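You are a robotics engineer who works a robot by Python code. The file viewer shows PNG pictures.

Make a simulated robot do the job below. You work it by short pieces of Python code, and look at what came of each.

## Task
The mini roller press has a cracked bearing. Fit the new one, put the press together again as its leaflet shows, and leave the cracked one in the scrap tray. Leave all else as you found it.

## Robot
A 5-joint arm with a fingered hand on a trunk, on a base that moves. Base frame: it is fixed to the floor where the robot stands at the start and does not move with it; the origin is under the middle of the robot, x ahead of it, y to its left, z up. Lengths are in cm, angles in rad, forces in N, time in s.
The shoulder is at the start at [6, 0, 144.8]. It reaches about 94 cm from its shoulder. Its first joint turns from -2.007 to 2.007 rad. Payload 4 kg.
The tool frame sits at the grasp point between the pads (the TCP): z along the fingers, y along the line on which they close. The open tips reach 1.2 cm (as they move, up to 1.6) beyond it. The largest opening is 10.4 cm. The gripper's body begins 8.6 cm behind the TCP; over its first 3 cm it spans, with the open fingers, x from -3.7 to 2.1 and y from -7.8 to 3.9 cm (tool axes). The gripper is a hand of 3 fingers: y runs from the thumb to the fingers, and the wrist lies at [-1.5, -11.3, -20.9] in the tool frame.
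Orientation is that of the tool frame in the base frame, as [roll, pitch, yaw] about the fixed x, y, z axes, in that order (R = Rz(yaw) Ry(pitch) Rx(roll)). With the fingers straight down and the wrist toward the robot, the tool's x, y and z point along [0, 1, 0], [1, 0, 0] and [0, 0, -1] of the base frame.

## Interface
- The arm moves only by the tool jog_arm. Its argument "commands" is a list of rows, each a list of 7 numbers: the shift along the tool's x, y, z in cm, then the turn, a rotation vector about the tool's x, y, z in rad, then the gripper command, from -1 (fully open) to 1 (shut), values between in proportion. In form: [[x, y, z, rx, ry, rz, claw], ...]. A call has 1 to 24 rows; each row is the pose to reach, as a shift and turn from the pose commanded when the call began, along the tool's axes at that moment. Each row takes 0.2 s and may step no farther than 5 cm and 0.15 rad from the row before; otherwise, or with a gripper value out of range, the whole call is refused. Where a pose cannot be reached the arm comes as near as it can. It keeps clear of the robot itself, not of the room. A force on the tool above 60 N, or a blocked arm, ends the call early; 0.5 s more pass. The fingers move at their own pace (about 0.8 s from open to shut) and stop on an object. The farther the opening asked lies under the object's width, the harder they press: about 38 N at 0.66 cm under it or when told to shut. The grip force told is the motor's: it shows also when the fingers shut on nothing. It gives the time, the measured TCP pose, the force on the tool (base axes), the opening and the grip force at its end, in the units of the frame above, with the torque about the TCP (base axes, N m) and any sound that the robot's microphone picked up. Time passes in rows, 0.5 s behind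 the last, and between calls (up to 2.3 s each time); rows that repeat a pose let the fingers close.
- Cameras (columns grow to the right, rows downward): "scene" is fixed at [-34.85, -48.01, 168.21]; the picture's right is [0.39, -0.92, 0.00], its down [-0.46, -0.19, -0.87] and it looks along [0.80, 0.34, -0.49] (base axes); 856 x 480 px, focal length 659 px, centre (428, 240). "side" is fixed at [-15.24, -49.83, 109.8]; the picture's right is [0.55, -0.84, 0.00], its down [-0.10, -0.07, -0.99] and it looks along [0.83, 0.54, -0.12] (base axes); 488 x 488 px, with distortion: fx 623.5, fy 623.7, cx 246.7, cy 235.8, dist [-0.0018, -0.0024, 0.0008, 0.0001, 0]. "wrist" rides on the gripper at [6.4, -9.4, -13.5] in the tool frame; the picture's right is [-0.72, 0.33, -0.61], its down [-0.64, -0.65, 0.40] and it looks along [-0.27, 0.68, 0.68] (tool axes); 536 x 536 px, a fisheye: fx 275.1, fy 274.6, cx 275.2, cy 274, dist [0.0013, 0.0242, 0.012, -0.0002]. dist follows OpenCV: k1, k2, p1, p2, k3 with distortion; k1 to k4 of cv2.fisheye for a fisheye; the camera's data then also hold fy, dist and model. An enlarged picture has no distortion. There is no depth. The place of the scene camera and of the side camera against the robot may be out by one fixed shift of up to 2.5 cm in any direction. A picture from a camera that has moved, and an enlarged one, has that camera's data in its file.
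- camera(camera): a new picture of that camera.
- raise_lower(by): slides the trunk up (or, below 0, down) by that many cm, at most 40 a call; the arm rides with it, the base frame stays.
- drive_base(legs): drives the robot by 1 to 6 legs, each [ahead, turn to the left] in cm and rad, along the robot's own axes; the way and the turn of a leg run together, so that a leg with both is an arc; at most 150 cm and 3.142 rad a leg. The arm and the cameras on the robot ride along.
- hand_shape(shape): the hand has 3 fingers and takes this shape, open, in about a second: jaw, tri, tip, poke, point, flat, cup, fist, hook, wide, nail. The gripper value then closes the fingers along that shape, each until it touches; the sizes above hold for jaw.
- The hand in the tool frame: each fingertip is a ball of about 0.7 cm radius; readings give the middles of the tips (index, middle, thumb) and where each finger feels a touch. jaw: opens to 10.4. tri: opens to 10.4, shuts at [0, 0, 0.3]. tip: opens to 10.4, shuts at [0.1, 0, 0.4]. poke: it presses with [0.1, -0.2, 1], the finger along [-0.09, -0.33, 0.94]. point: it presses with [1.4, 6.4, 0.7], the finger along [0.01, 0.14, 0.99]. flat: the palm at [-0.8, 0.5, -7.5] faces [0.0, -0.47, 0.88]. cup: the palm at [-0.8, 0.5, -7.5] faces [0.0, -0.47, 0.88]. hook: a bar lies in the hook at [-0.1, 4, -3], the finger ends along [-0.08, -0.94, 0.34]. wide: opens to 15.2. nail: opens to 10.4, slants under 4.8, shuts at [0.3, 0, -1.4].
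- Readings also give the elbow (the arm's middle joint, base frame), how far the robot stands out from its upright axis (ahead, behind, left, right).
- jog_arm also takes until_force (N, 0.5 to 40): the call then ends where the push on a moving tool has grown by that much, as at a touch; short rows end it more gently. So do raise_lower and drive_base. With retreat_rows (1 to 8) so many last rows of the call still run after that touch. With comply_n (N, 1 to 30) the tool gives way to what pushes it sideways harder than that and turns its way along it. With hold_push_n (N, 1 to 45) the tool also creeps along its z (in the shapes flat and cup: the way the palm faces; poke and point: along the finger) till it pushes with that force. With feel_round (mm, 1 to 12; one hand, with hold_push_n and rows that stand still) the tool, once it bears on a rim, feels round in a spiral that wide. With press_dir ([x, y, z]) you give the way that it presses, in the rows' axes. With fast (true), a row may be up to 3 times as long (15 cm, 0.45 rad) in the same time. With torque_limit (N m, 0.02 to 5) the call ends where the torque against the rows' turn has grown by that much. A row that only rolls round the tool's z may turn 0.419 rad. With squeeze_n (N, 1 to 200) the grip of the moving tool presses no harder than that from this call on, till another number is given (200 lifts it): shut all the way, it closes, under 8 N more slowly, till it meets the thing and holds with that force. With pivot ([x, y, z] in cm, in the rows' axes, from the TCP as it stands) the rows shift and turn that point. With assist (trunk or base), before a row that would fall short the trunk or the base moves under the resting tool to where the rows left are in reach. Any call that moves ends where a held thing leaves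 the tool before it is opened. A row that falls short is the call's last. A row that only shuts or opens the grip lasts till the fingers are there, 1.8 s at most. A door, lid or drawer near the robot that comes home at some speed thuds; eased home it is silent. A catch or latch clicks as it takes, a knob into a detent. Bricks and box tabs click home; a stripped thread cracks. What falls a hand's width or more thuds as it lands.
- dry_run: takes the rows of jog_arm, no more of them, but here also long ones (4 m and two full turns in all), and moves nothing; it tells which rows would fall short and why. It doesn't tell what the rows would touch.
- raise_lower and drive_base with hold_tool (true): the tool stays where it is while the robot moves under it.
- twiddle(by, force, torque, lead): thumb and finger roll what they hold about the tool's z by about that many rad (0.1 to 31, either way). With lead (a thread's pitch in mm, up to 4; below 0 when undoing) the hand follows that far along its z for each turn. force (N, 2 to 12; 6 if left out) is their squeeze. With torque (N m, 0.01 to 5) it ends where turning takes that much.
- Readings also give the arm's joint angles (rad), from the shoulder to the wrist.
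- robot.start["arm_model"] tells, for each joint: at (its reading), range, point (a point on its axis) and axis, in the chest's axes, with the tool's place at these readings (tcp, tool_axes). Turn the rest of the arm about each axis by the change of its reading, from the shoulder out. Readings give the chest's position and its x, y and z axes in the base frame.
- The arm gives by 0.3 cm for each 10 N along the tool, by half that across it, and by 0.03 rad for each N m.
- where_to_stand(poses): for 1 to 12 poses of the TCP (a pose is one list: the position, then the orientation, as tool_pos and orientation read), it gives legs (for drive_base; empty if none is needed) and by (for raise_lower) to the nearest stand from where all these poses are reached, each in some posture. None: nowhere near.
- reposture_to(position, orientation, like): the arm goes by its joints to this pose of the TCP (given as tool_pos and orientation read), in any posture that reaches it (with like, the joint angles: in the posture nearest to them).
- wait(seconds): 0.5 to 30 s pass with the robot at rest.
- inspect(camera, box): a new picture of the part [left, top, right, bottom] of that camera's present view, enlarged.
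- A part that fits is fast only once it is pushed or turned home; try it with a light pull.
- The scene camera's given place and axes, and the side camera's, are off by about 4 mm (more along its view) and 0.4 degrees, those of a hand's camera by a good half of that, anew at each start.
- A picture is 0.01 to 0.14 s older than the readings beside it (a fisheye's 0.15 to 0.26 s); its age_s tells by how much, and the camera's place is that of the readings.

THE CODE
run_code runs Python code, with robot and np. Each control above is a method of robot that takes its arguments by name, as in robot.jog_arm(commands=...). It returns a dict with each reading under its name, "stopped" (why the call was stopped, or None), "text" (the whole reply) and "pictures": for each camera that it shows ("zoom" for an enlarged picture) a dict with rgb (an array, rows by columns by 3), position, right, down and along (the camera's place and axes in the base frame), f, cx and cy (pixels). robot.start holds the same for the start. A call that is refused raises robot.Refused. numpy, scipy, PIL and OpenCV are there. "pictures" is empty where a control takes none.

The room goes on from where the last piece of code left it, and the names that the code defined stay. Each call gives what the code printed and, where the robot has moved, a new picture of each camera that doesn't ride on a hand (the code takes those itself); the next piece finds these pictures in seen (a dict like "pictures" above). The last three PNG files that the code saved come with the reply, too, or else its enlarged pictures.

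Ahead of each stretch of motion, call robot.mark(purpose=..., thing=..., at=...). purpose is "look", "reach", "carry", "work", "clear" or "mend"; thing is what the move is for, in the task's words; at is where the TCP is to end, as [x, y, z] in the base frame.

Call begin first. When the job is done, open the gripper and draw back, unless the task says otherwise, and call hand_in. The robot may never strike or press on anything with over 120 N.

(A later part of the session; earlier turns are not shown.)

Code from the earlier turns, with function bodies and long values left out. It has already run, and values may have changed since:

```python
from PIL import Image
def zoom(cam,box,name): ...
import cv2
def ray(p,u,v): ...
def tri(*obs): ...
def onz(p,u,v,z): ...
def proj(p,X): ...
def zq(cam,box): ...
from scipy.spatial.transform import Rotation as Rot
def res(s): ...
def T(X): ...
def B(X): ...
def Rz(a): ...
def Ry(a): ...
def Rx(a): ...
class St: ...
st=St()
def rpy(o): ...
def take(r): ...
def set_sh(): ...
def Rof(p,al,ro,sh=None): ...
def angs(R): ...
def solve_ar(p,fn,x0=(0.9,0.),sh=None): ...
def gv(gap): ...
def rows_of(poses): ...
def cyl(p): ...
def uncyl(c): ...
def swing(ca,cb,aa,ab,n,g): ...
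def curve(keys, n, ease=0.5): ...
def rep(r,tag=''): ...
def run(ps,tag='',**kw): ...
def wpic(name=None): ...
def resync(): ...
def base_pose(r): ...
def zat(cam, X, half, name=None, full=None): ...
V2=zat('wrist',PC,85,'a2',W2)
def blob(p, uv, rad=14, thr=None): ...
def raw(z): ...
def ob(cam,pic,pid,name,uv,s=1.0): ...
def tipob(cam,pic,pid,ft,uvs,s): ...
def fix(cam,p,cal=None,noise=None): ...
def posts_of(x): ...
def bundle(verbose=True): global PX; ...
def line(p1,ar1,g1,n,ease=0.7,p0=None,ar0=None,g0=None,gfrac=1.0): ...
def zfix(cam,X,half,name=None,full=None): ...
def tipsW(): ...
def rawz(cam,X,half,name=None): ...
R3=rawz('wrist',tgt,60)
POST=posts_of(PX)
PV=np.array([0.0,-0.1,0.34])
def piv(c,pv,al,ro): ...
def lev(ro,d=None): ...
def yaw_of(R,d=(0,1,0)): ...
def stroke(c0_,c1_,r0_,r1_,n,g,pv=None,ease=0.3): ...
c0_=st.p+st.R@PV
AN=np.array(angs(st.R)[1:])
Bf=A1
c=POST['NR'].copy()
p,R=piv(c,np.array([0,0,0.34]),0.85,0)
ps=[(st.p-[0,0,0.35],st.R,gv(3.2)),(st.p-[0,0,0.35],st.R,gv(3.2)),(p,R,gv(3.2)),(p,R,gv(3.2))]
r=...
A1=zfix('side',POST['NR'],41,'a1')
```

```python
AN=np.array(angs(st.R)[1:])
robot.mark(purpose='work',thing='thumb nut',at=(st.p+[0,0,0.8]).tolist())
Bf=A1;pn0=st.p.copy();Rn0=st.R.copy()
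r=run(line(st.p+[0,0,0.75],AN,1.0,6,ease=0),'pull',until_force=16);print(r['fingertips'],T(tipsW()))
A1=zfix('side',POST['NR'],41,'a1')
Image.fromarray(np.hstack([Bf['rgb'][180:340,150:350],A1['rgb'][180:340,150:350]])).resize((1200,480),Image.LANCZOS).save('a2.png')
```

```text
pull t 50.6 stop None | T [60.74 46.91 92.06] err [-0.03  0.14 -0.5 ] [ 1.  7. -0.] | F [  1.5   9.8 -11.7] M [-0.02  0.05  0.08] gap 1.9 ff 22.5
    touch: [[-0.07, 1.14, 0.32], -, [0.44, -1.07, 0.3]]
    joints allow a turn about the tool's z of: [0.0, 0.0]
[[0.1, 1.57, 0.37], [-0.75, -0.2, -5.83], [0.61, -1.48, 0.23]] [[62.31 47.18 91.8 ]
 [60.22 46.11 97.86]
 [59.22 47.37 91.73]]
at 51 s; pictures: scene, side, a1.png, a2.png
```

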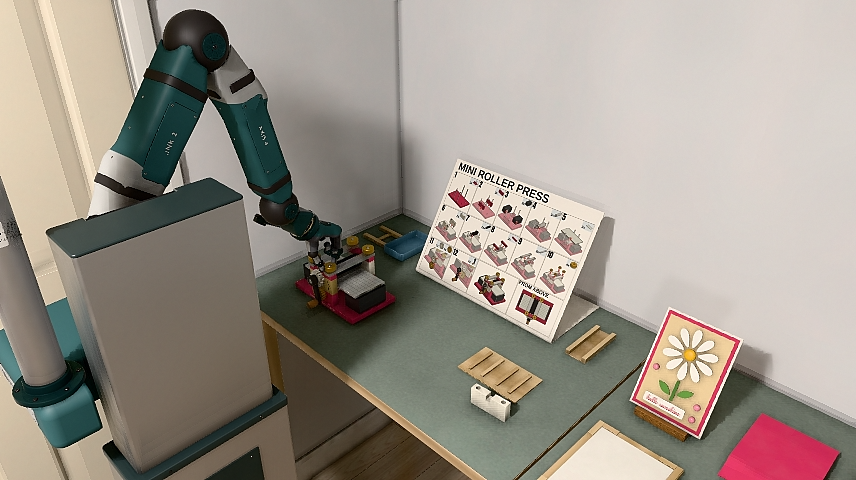

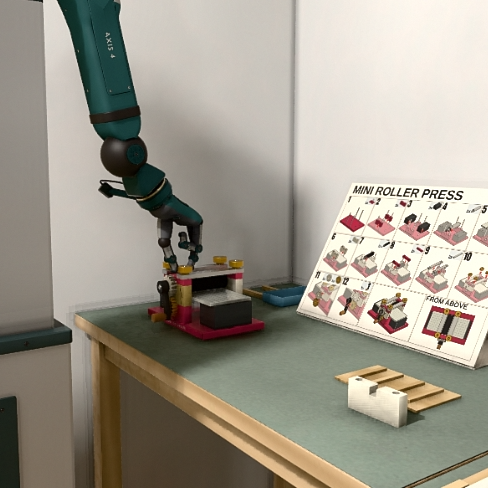

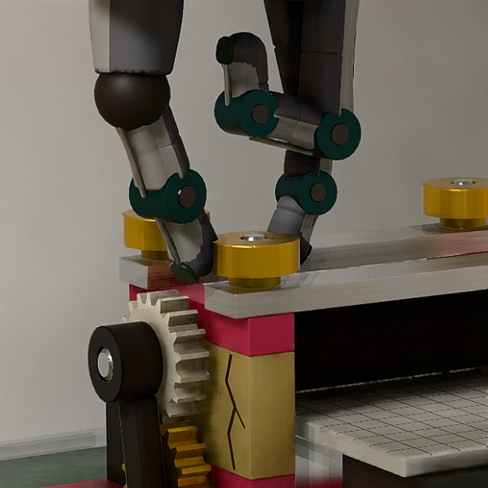

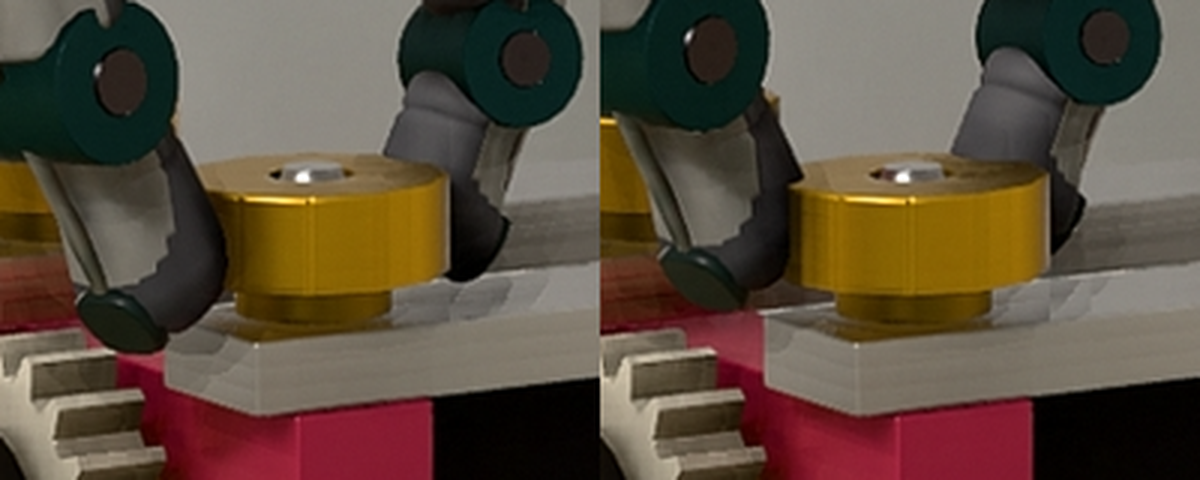

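```python
robot.mark(purpose='mend',thing='thumb nut',at=(pn0+[0,0,0.2]).tolist())
p=pn0+[0,0,0.2]
r=run([(p,Rn0,gv(3.4))]*2,'open');print(r['fingertips'],T(tipsW()))
W=wpic('w')
z=zq('side',[406,240,488,322]);a_=Image.fromarray(z['rgb'][120:215,115:265]).resize((1200,760),Image.BICUBIC);a_.save('a2.png')
z=zq('side',[325,195,407,277]);a_=Image.fromarray(z['rgb'][60:170,130:250]).resize((960,880),Image.BICUBIC);a_.save('a3.png')
```

```text
open t 51.7 stop None | T [60.83 46.64 92.04] err [ 0.05 -0.14  0.03] [ 4.  2. -3.] | F [-0.2  0.3 -0.1] M [ 0.04 -0.    0.  ] gap 3.47 ff 0.1
    joints allow a turn about the tool's z of: [0.0, 0.0]
[[0.09, 2.47, 0.41], [-0.82, -0.43, -5.46], [0.4, -2.49, 0.31]] [[63.3  46.97 91.81]
 [60.1  45.72 97.45]
 [58.34 46.79 91.55]]
at 52 s; pictures: scene, side, w.png, a2.png, a3.png
```

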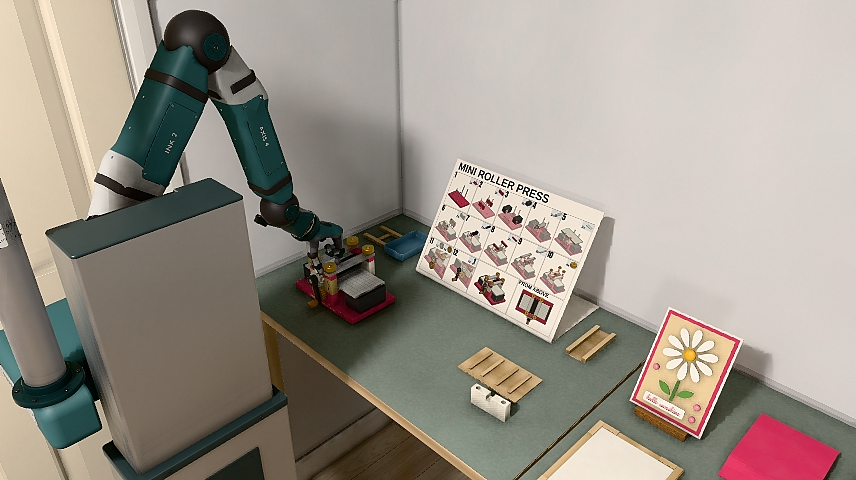

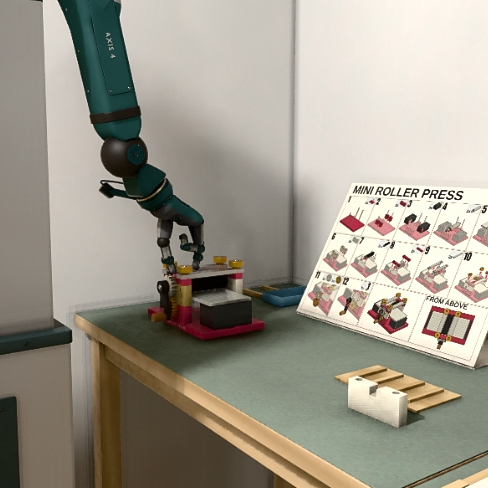

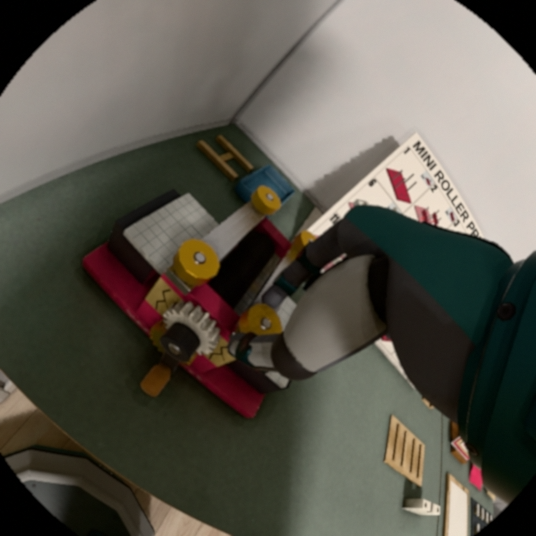

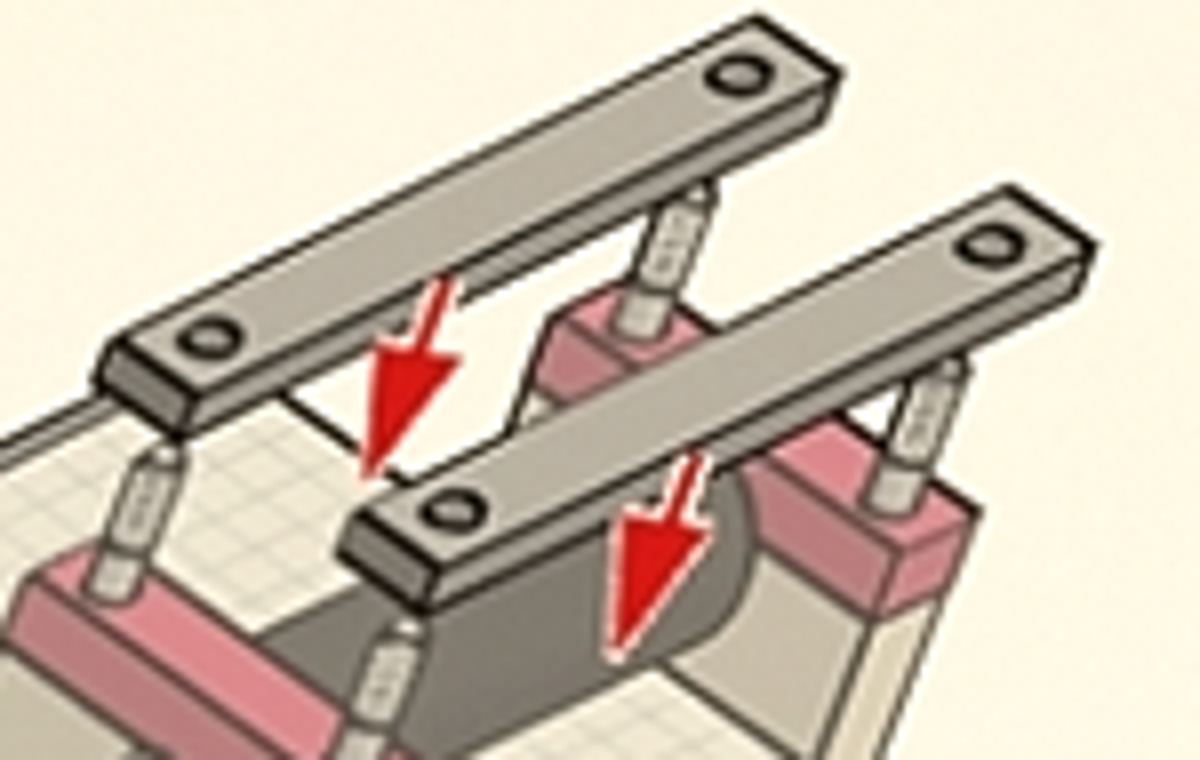

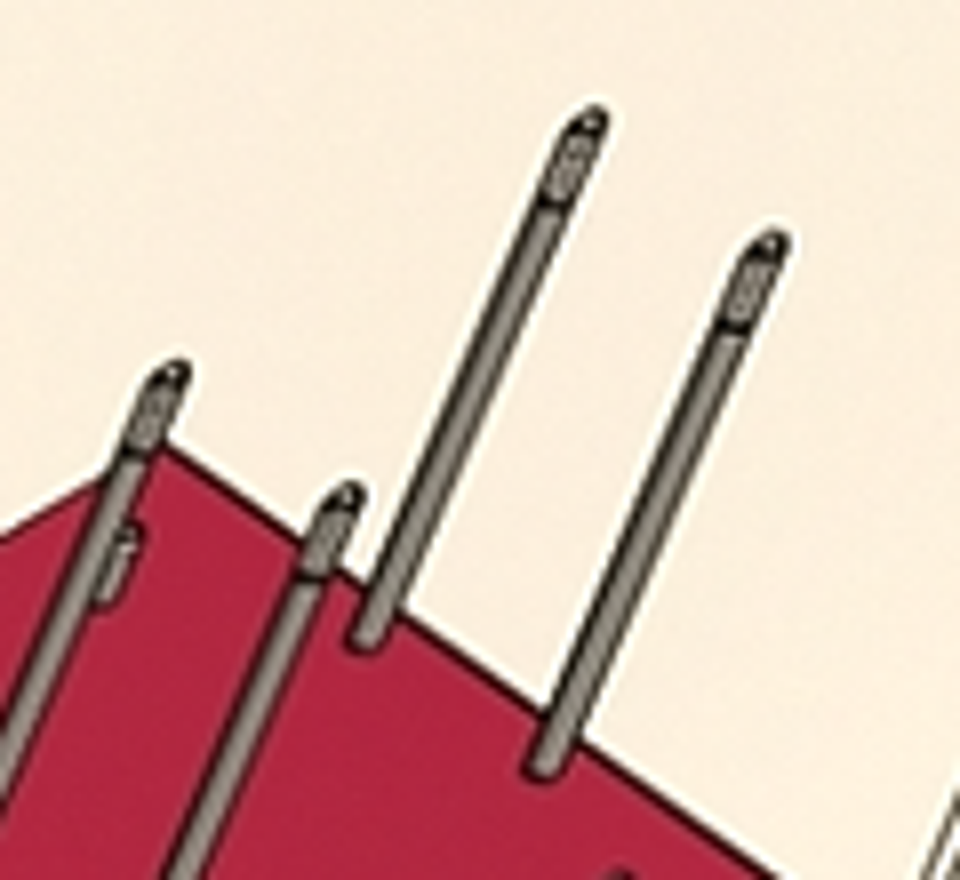

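```python
c=POST['NR'].copy();c[2]=91.42
robot.mark(purpose='reach',thing='thumb nut',at=(c+[0,0,0.3]).tolist())
p,R=piv(c,np.array([0,0,0.34]),lev(-0.24)-0.02,-0.24);print(yaw_of(R))
ps=line(p,angs(R)[1:],gv(3.2),3)
r=run(ps,'down');print(r['fingertips'],T(tipsW()))
for sq in (15,30):
    r=run([(st.p,st.R,1.0)],'grip%d'%sq,squeeze_n=sq);print(r['fingertips'],T(tipsW()))
    if abs(r['fingertips'][2][0])>0.3 or r['stopped']: break
else:
    AN=np.array(angs(st.R)[1:]);pn0=st.p.copy();Rn0=st.R.copy()
    Bf=zfix('side',POST['NR'],41)
    robot.mark(purpose='work',thing='thumb nut',at=(st.p+[0,0,1.0]).tolist())
    r=run(line(st.p+[0,0,1.0],AN,1.0,3,ease=0),'pull',until_force=22);print(r['fingertips'],T(tipsW()))
    A1=zfix('side',POST['NR'],41,'a1')
    Image.fromarray(np.hstack([Bf['rgb'][180:340,150:350],A1['rgb'][180:340,150:350]])).resize((1200,480),Image.LANCZOS).save('a2.png')
```

```text
18.092053567813277
down t 52.8 stop None | T [60.8  46.84 91.7 ] err [ 0.04  0.02 -0.05] [-2.  1.  2.] | F [ 1.  -0.3  0.7] M [0.03 0.   0.  ] gap 3.05 ff 0.1
    joints allow a turn about the tool's z of: [0.0, 0.0]
[[-0.04, 2.31, 0.37], [-0.89, -0.38, -4.7], [0.0, -2.36, 0.31]] [[63.04 47.47 91.51]
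 [60.15 46.5  96.44]
 [58.6  46.06 91.23]]
grip15 t 53.8 stop None | T [60.85 46.8  91.77] err [ 0.09 -0.02  0.02] [-1. -1. -3.] | F [ 1.2 -0.8  0.2] M [ 0.02 -0.02  0.02] gap 2.14 ff 14.9
    mean force: [0.3, -0.02, 0.13]
    touch: [[0.14, 1.3, 0.51], -, [0.0, -1.39, 0.24]]
    joints allow a turn about the tool's z of: [0.0, 0.0]
[[0.07, 1.61, 0.4], [-0.96, -0.36, -4.92], [0.0, -1.89, 0.25]] [[62.4  47.3  91.48]
 [60.21 46.42 96.74]
 [59.09 46.18 91.38]]
grip30 t 54.6 stop None | T [60.8  46.81 91.76] err [ 0.04 -0.01  0.01] [-1.  2. -2.] | F [-0.7 -1.3  0. ] M [ 0.01 -0.01  0.01] gap 1.75 ff 29.5
    mean force: [0.47, -0.78, -0.51]
    touch: [[0.09, 1.32, 0.4], -, [-0.05, -1.27, 0.33]]
    joints allow a turn about the tool's z of: [0.0, 0.0]
[[0.06, 1.63, 0.35], [-0.95, -0.28, -5.62], [-0.05, -1.89, 0.33]] [[62.37 47.32 91.52]
 [60.16 46.57 97.43]
 [59.06 46.14 91.31]]
pull t 55.9 stop None | T [60.85 46.8  92.24] err [ 0.09 -0.01 -0.51] [-1.  5. -1.] | F [  0.8  -2.  -17.1] M [-0.04  0.01  0.08] gap 1.6 ff 30.0
    touch: [[-0.03, 1.19, 0.47], -, [0.05, -1.37, 0.3]]
    joints allow a turn about the tool's z of: [0.0, 0.0]
[[0.06, 1.63, 0.35], [-0.85, -0.26, -5.79], [-0.05, -1.89, 0.33]] [[62.41 47.32 92.  ]
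 [60.19 46.69 98.06]
 [59.11 46.13 91.8 ]]
at 56 s; pictures: scene, side, a1.png, a2.png
```

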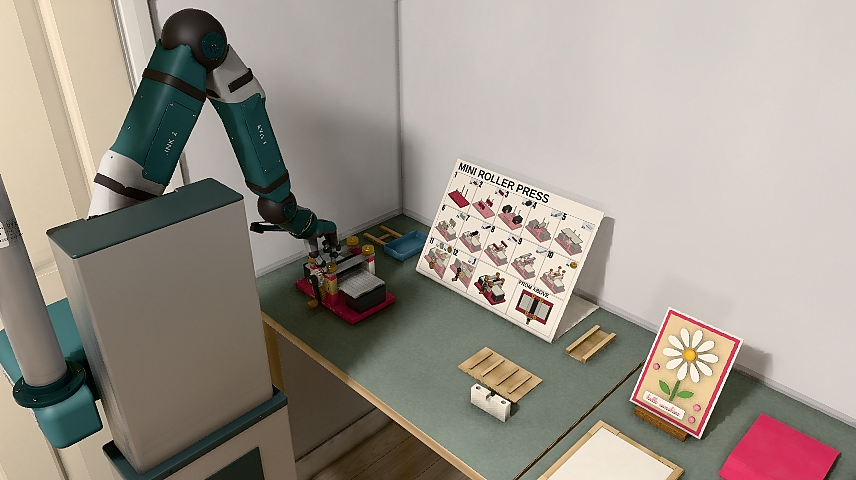

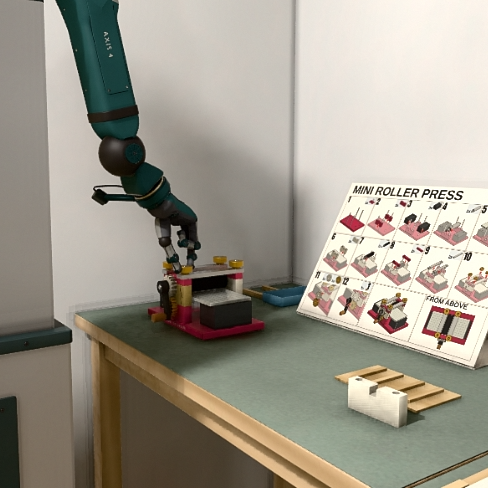

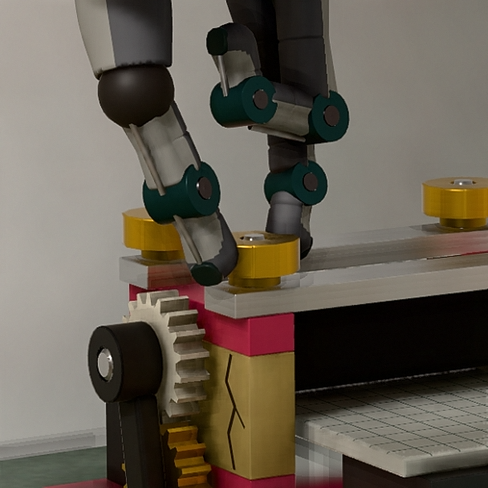

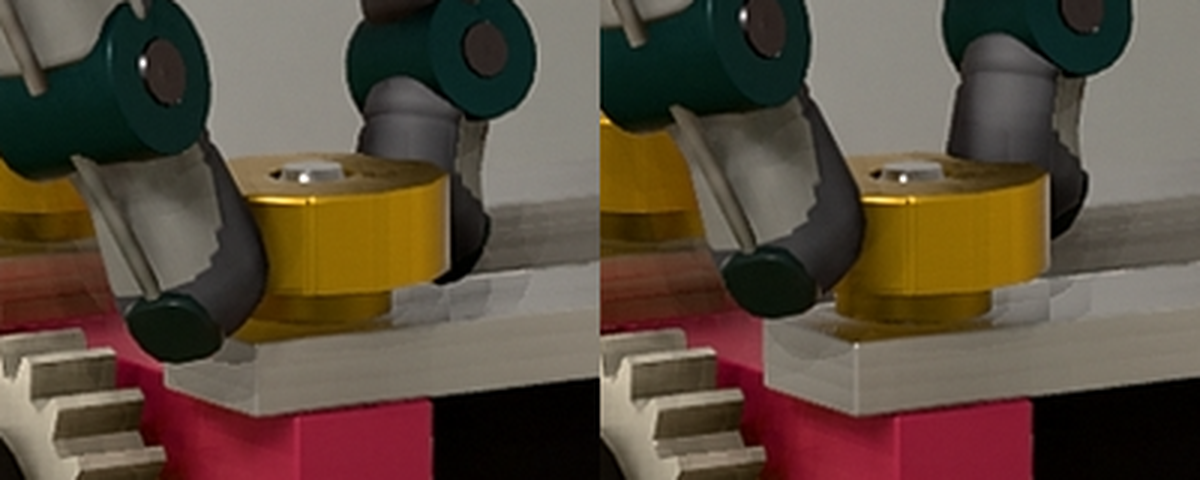

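```python
robot.mark(purpose='reach',thing='thumb nut',at=pn0.tolist())
c=POST['NR'].copy();c[2]=91.45
PV=np.array([0,0,0.34])
p,R=piv(c,PV,lev(-0.08)-0.01,-0.08)
ps=[(st.p-[0,0,0.5],st.R,gv(3.3))]*2+line(p,angs(R)[1:],gv(3.3),2,p0=st.p-[0,0,0.5],g0=gv(3.3))
r=run(ps,'down');print(r['fingertips'],T(tipsW()))
for sq in (15,26):
    r=run([(st.p,st.R,1.0)],'grip%d'%sq,squeeze_n=sq);print(r['fingertips'],T(tipsW()))
    if abs(r['fingertips'][2][0])>0.3 or r['stopped']: break
else:
    Bf=zfix('side',POST['NR'],41);Bs=zfix('scene',POST['NR'],40)
    robot.mark(purpose='work',thing='thumb nut',at=st.p.tolist())
    ps=stroke(c,c,-0.08,-0.52,5,1.0);print(yaw_of(st.R),yaw_of(ps[-1][1]))
    r=run(ps+[ps[-1]]*2,'turn',torque_limit=0.5);print(r['fingertips'],T(tipsW()))
    A1=zfix('side',POST['NR'],41,'a1');A3=zfix('wrist',POST['NR'],45,'a3')
    Image.fromarray(np.hstack([Bf['rgb'][180:340,150:350],A1['rgb'][180:340,150:350]])).resize((1200,480),Image.LANCZOS).save('a2.png')
```

```text
down t 57.4 stop None | T [60.86 46.81 91.86] err [0.08 0.02 0.07] [ 1. -1. -2.] | F [ 0.5 -0.1  0. ] M [ 0.   -0.03  0.02] gap 3.62 ff 0.0
    joints allow a turn about the tool's z of: [0.0, 0.0]
[[0.05, 2.41, 0.33], [-0.92, -0.46, -4.89], [-0.05, -2.52, 0.29]] [[63.24 47.26 91.68]
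 [60.2  46.02 96.75]
 [58.41 46.32 91.41]]
grip15 t 58.9 stop None | T [60.83 46.78 91.82] err [ 0.06 -0.01  0.03] [-0. -2. -1.] | F [ 0.2 -0.  -0.1] M [-0.04  0.02  0.01] gap 2.43 ff 14.9
    mean force: [-0.09, -0.24, -0.08]
    touch: [[0.0, 1.25, 0.3], -, [0.04, -1.41, 0.34]]
    joints allow a turn about the tool's z of: [0.0, 0.0]
[[0.1, 1.64, 0.31], [-0.9, -0.34, -5.24], [0.0, -1.87, 0.24]] [[62.45 47.15 91.61]
 [60.27 46.04 97.07]
 [59.01 46.45 91.46]]
grip26 t 59.6 stop None | T [60.84 46.77 91.83] err [ 0.06 -0.02  0.04] [-0. -2. -1.] | F [-0.2 -1.8  0.5] M [-0.03  0.01  0.03] gap 2.18 ff 26.1
    mean force: [-0.31, -0.55, -0.19]
    touch: [[0.06, 1.28, 0.24], -, [0.0, -1.36, 0.28]]
    joints allow a turn about the tool's z of: [0.0, 0.0]
[[0.05, 1.58, 0.25], [-0.76, -0.16, -5.88], [-0.18, -1.79, 0.24]] [[62.4  47.08 91.68]
 [60.38 46.23 97.72]
 [59.13 46.27 91.48]]
9.97889005778908 31.976457287307824
turn t 61.4 stop None | T [60.85 46.68 91.94] err [ 0.13 -0.19  0.17] [ 1.  2. -5.] | F [-1.  -1.7  2.3] M [ 0.05  0.09 -0.18] gap 2.1 ff 25.3
    mean force: [-1.31, -2.08, 2.76]
    touch: [[0.12, 1.27, 0.31], -, [0.55, -1.2, 0.34]]
    joints allow a turn about the tool's z of: [0.0, 0.0]
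[[0.03, 1.72, 0.33], [-0.83, -0.3, -5.84], [0.59, -1.69, 0.17]] [[62.37 47.52 91.7 ]
 [59.71 47.43 97.69]
 [59.17 46.22 91.5 ]]
at 62 s; pictures: scene, side, a1.png, a3.png, a2.png
```

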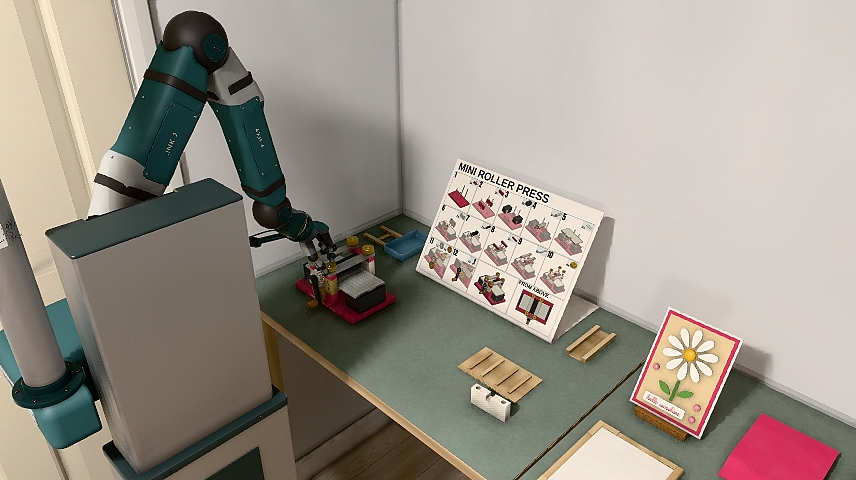

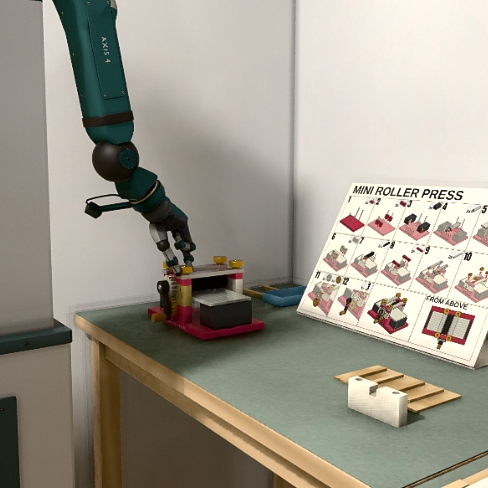

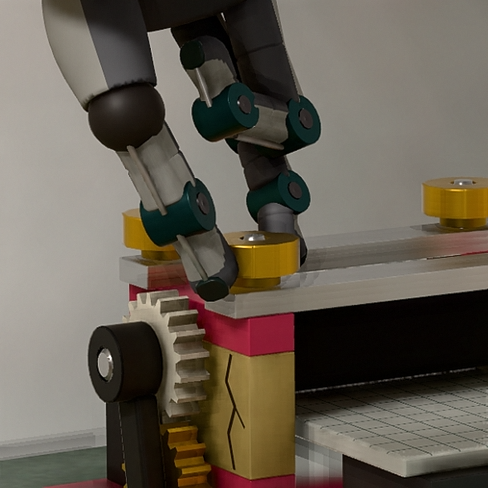

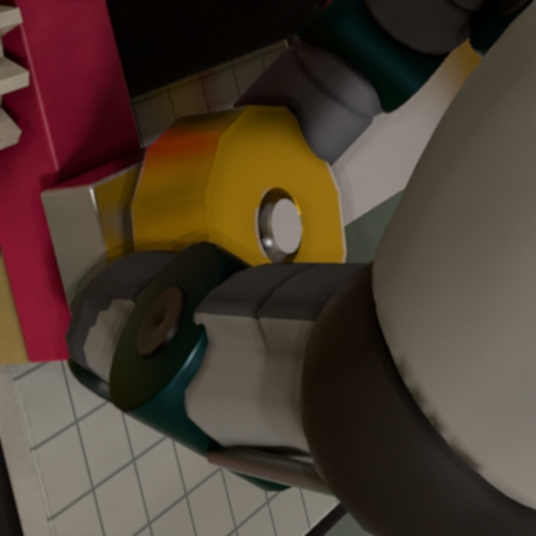

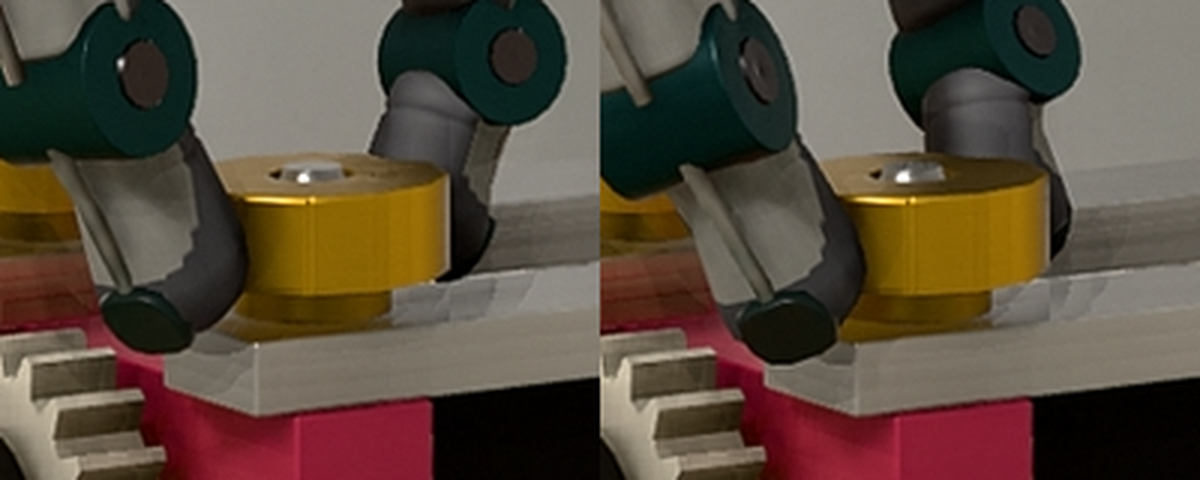

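```python
for i in range(2):
    r=robot.wait(seconds=1.5);take(r);rep(r,'wait');print(r['fingertips'],T(tipsW()))
A2=zfix('side',POST['NR'],41)
Image.fromarray(np.hstack([A1['rgb'][180:340,150:350],A2['rgb'][180:340,150:350]])).resize((1200,480),Image.LANCZOS).save('a2.png')
```

```text
wait t 66.0 stop None | T [60.82 46.65 91.92] err [ 0.1  -0.21  0.15] [  2.  -1. -10.] | F [-1.7  1.9 -0.4] M [ 0.06 -0.04 -0.29] gap 2.06 ff 26.1
    mean force: [-0.75, 2.91, 0.0]
    touch: [[0.17, 1.37, 0.29], -, [-0.07, -1.3, 0.34]]
[[0.03, 1.72, 0.33], [-0.83, -0.3, -5.84], [-0.07, -1.75, 0.19]] [[62.34 47.48 91.69]
 [59.66 47.4  97.66]
 [59.4  45.64 91.67]]
wait t 67.6 stop None | T [60.82 46.65 91.92] err [ 0.1  -0.21  0.15] [  2.  -1. -10.] | F [-2.9  2.8  1.1] M [ 0.05 -0.07 -0.31] gap 2.04 ff 25.7
    mean force: [-0.76, 3.08, -0.21]
    touch: [[0.1, 1.42, 0.29], -, [-0.09, -1.27, 0.24]]
[[0.03, 1.72, 0.33], [-0.83, -0.3, -5.84], [-0.07, -1.75, 0.19]] [[62.34 47.48 91.69]
 [59.66 47.4  97.66]
 [59.4  45.64 91.67]]
at 68 s; pictures: scene, side, a2.png
```

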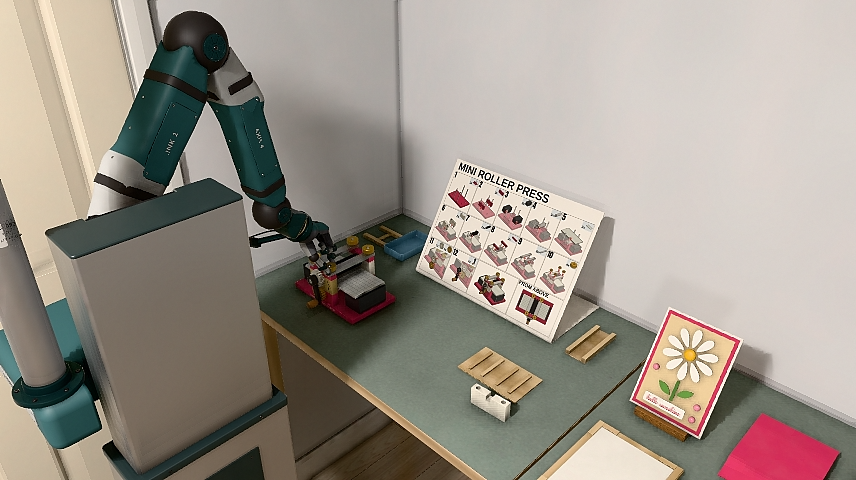

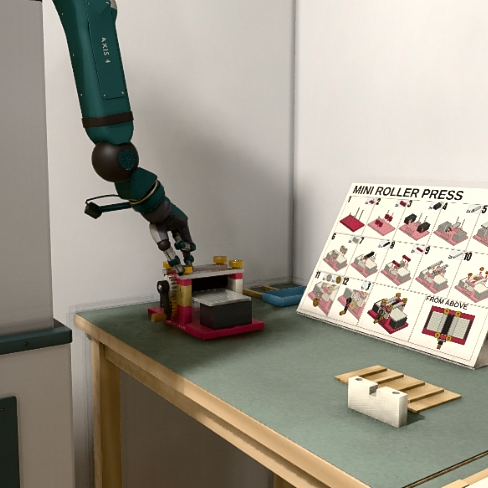

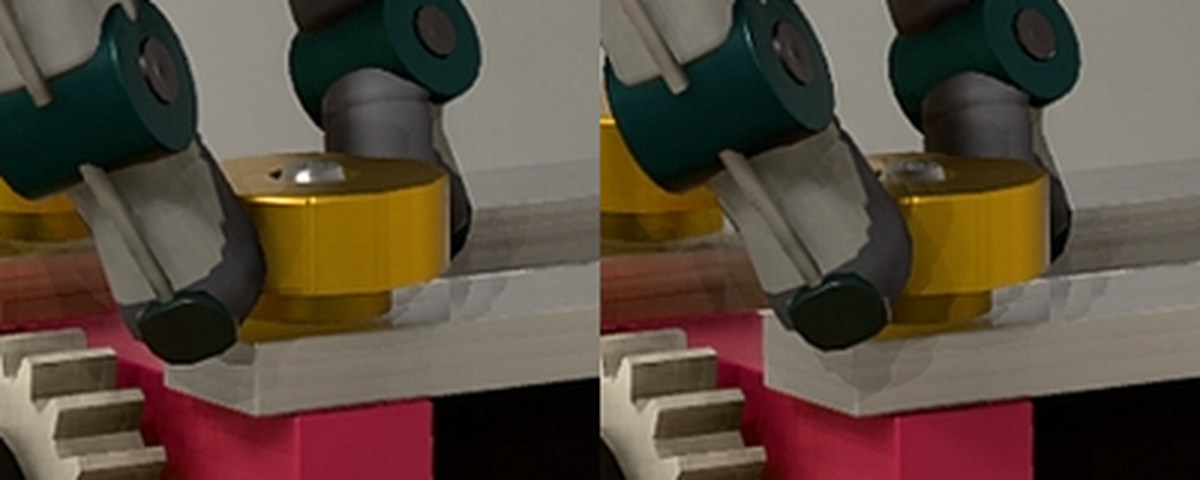

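```python
robot.mark(purpose='work',thing='thumb nut',at=st.p.tolist())
Bf=A2
r=run([(st.p,st.R,1.0)],'grip',squeeze_n=36);print(r['fingertips'],T(tipsW()))
if not r['stopped']:
    ps=stroke(c,c-[0,0,0.08],-0.52,-0.70,4,1.0);print(yaw_of(st.R),yaw_of(ps[-1][1]))
    r=run(ps+[ps[-1]]*6,'turn',torque_limit=0.3);print(r['fingertips'],T(tipsW()))
A1=zfix('side',POST['NR'],41,'a1');A3=zfix('wrist',POST['NR'],45,'a3')
Image.fromarray(np.hstack([Bf['rgb'][180:340,150:350],A1['rgb'][180:340,150:350]])).resize((1200,480),Image.LANCZOS).save('a2.png')
```

```text
grip t 68.4 stop None | T [60.82 46.64 91.92] err [ 0.1  -0.22  0.15] [  2.  -1. -10.] | F [-2.4  2.  -0.2] M [ 0.05 -0.05 -0.3 ] gap 1.98 ff 36.0
    mean force: [-0.59, 2.97, 0.21]
    touch: [[0.08, 1.38, 0.29], -, [-0.08, -1.29, 0.27]]
    joints allow a turn about the tool's z of: [0.0, 0.0]
[[0.08, 1.71, 0.57], [-0.83, -0.3, -5.84], [-0.07, -1.75, 0.19]] [[62.37 47.45 91.45]
 [59.67 47.39 97.66]
 [59.41 45.63 91.67]]
31.976457287307824 40.47502362431072
turn t 70.6 stop None | T [60.78 46.71 91.64] err [ 0.09 -0.18 -0.03] [  3.  -3. -10.] | F [-1.7  1.   1. ] M [ 0.12 -0.09 -0.2 ] gap 1.91 ff 35.8
    mean force: [-1.14, 2.29, 1.15]
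    touch: [[0.07, 1.43, 0.28], -, [-0.25, -1.17, 0.15]]
    joints allow a turn about the tool's z of: [0.0, 0.0]
[[0.08, 1.71, 0.57], [-0.83, -0.3, -5.84], [-0.07, -1.75, 0.19]] [[62.24 47.67 91.19]
 [59.01 47.91 97.15]
 [59.54 45.48 91.42]]
at 71 s; pictures: scene, side, a1.png, a3.png, a2.png
```

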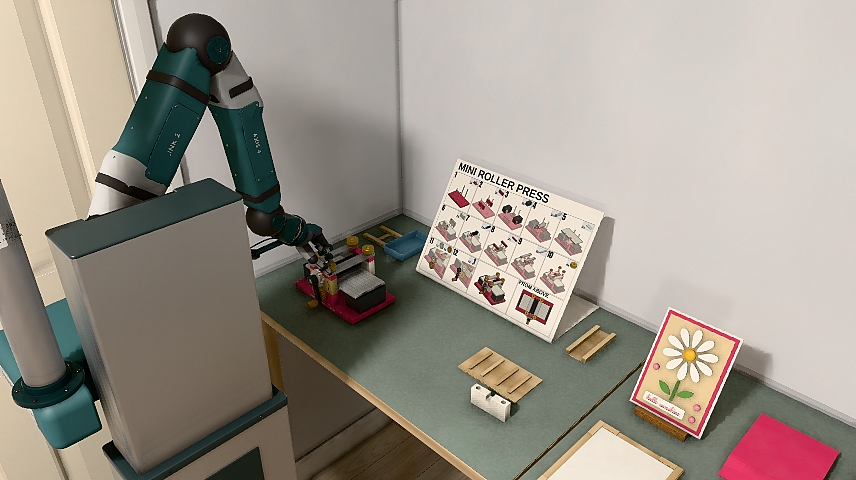

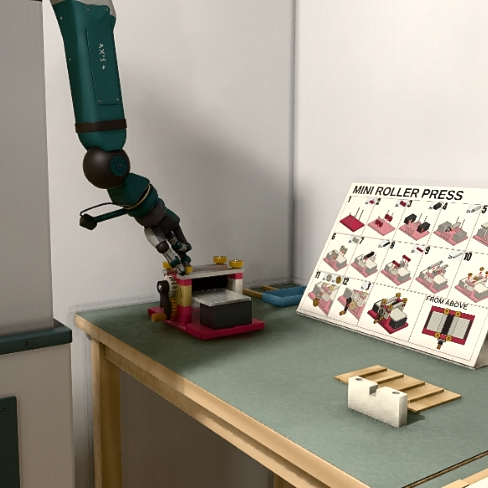

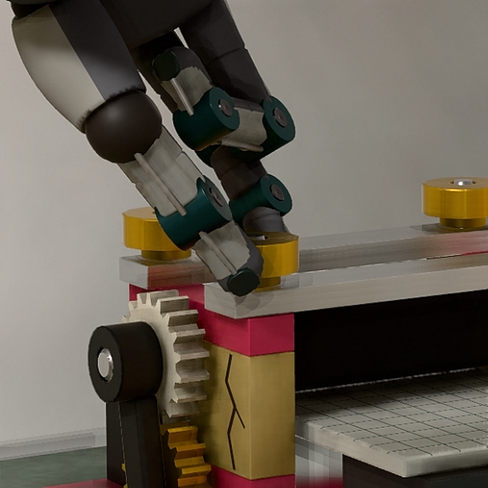

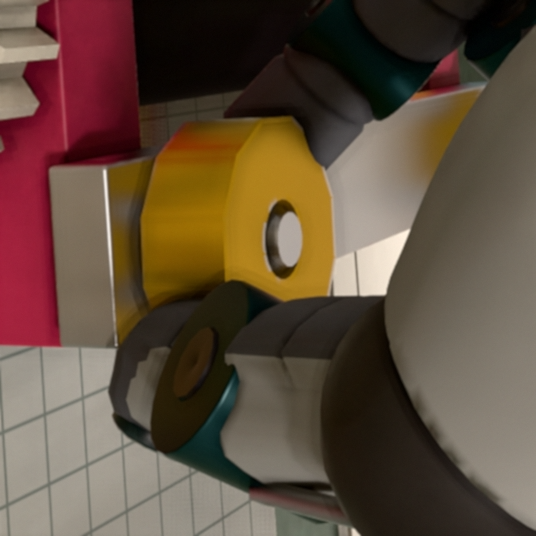

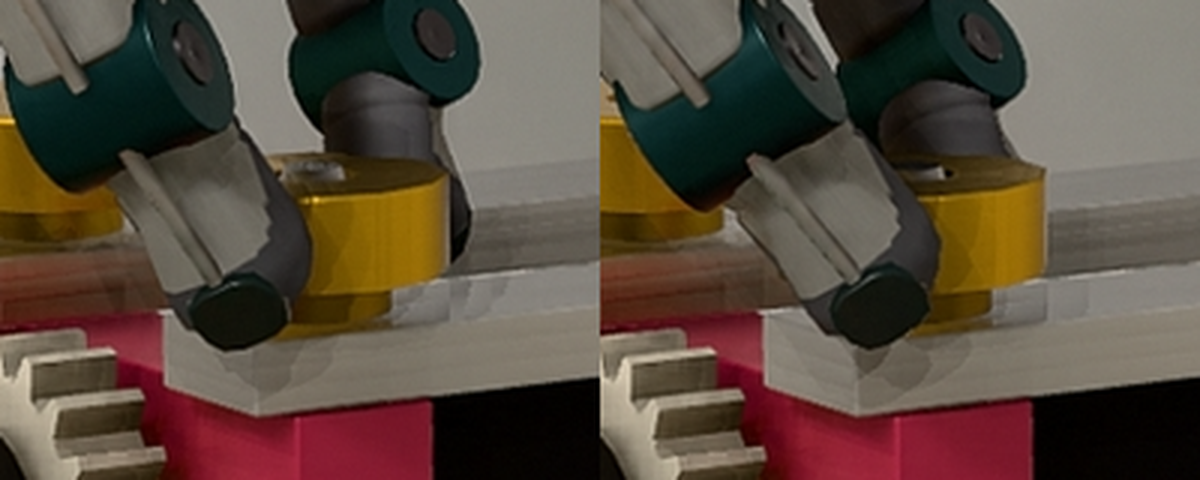

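```python
def rect(pic,ctr,half,z,n=500):
    # top view in table axes: u up, v to the left
    c=T(ctr);g=np.linspace(half,-half,n);Uu,Vv=np.meshgrid(c[0]+g,c[1]+g,indexing='ij')
    X=B(np.stack([Uu.ravel(),Vv.ravel(),np.full(n*n,z)],1));q=proj(pic,X).astype(np.float32).reshape(n,n,2)
    return cv2.remap(pic['rgb'],q[...,0],q[...,1],cv2.INTER_CUBIC)
def spokes(im,a0=0,step=30):
    im=im.copy();n=im.shape[0]
    for a in np.radians(np.arange(a0,a0+360,step)):
        d=np.array([-np.sin(a),-np.cos(a)]);cv2.line(im,tuple((n/2+d*n*0.39).astype(int).tolist()),tuple((n/2+d*n*0.49).astype(int).tolist()),(0,255,255),1,cv2.LINE_AA)
    cv2.drawMarker(im,(n//2,n//2),(0,255,255),cv2.MARKER_CROSS,12,1)
    return im
As=zfix('scene',POST['NR'],40)
ims=[spokes(rect(q,POST['NR'],1.8,91.95,400),27.5) for q in (fix('wrist',V2),fix('wrist',R3),A3,Bs,As)]
Image.fromarray(np.vstack([np.hstack(ims[:3]),np.hstack(ims[3:]+[ims[0]*0])])).save('a1.png')
```

```text
at 74 s; pictures: a1.png
```

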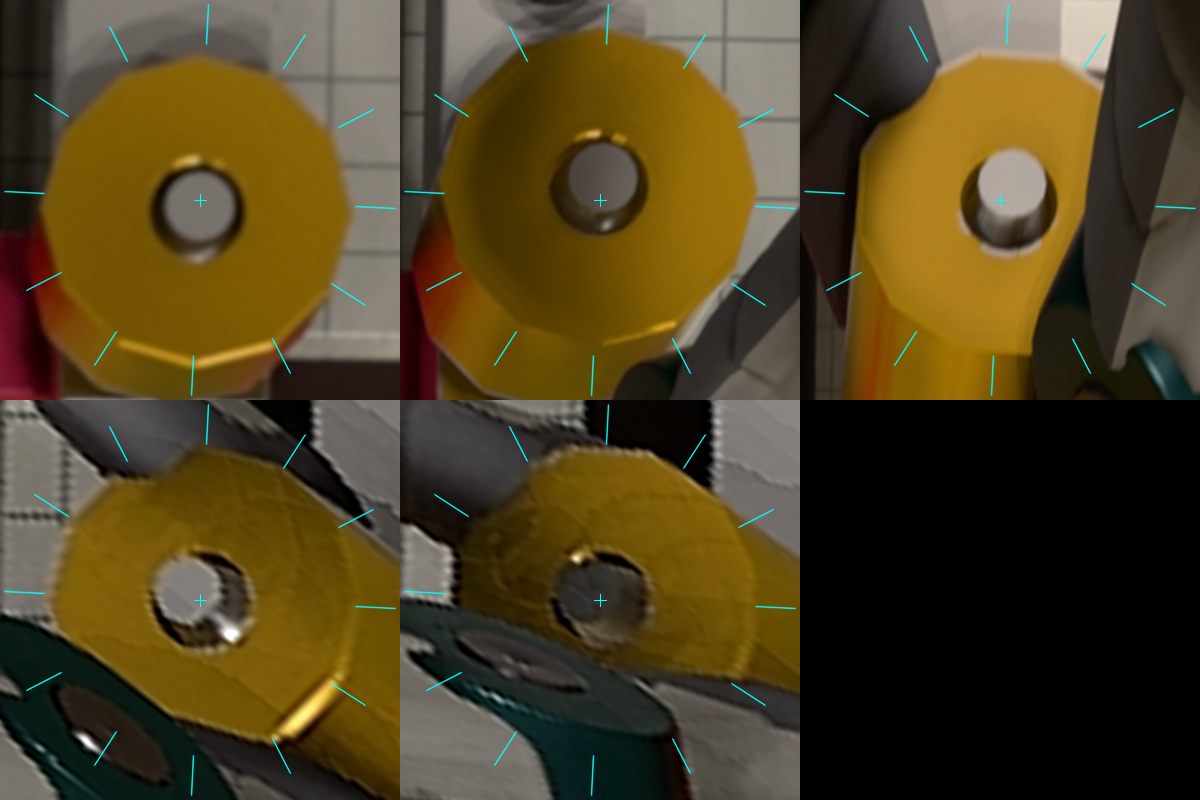

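```python
cc=c-[0,0,0.08]
for a_,b_ in [(-0.70,-0.88),(-0.88,-1.06)]:
    ps=stroke(cc,cc,a_,b_,2,1.0);print(yaw_of(st.R),yaw_of(ps[-1][1]))
    r=run(ps,'turn',torque_limit=0.3);print(r['fingertips'],T(tipsW()))
A1=zfix('side',POST['NR'],41,'a1');A3=zfix('wrist',POST['NR'],45,'a3');As=zfix('scene',POST['NR'],40)
Image.fromarray(np.hstack([spokes(rect(q,POST['NR'],1.8,91.95,400),29) for q in (A3,As)])).save('a2.png')
```

```text
40.47502362431072 48.36071637063527
turn t 76.8 stop None | T [60.78 46.72 91.63] err [ 0.15 -0.19 -0.01] [  3.  -0. -11.] | F [0.8 0.4 4.3] M [ 0.04  0.01 -0.19] gap 1.89 ff 36.1
    touch: [[0.1, 1.42, 0.3], -, [0.05, -1.3, 0.26]]
    joints allow a turn about the tool's z of: [0.0, 0.0]
[[0.04, 1.64, 0.37], [-0.83, -0.3, -5.84], [0.03, -1.65, 0.18]] [[62.04 47.81 91.39]
 [58.27 48.29 96.74]
 [59.74 45.44 91.4 ]]
48.36071637063527 55.303737066201414
turn t 77.8 stop None | T [60.72 46.85 91.72] err [ 0.14 -0.06  0.13] [ 1. -1. -5.] | F [ 2.1 -0.9  3.5] M [ 0.13 -0.03 -0.01] gap 1.92 ff 36.1
    touch: [[0.06, 1.24, 0.24], -, [-0.22, -1.37, 0.31]]
    joints allow a turn about the tool's z of: [0.0, 0.0]
[[0.17, 1.58, 0.32], [-0.83, -0.3, -5.84], [-0.27, -1.85, 0.19]] [[61.74 48.08 91.44]
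 [57.29 48.69 96.17]
 [59.92 45.15 91.73]]
at 79 s; pictures: scene, side, a1.png, a3.png, a2.png
```

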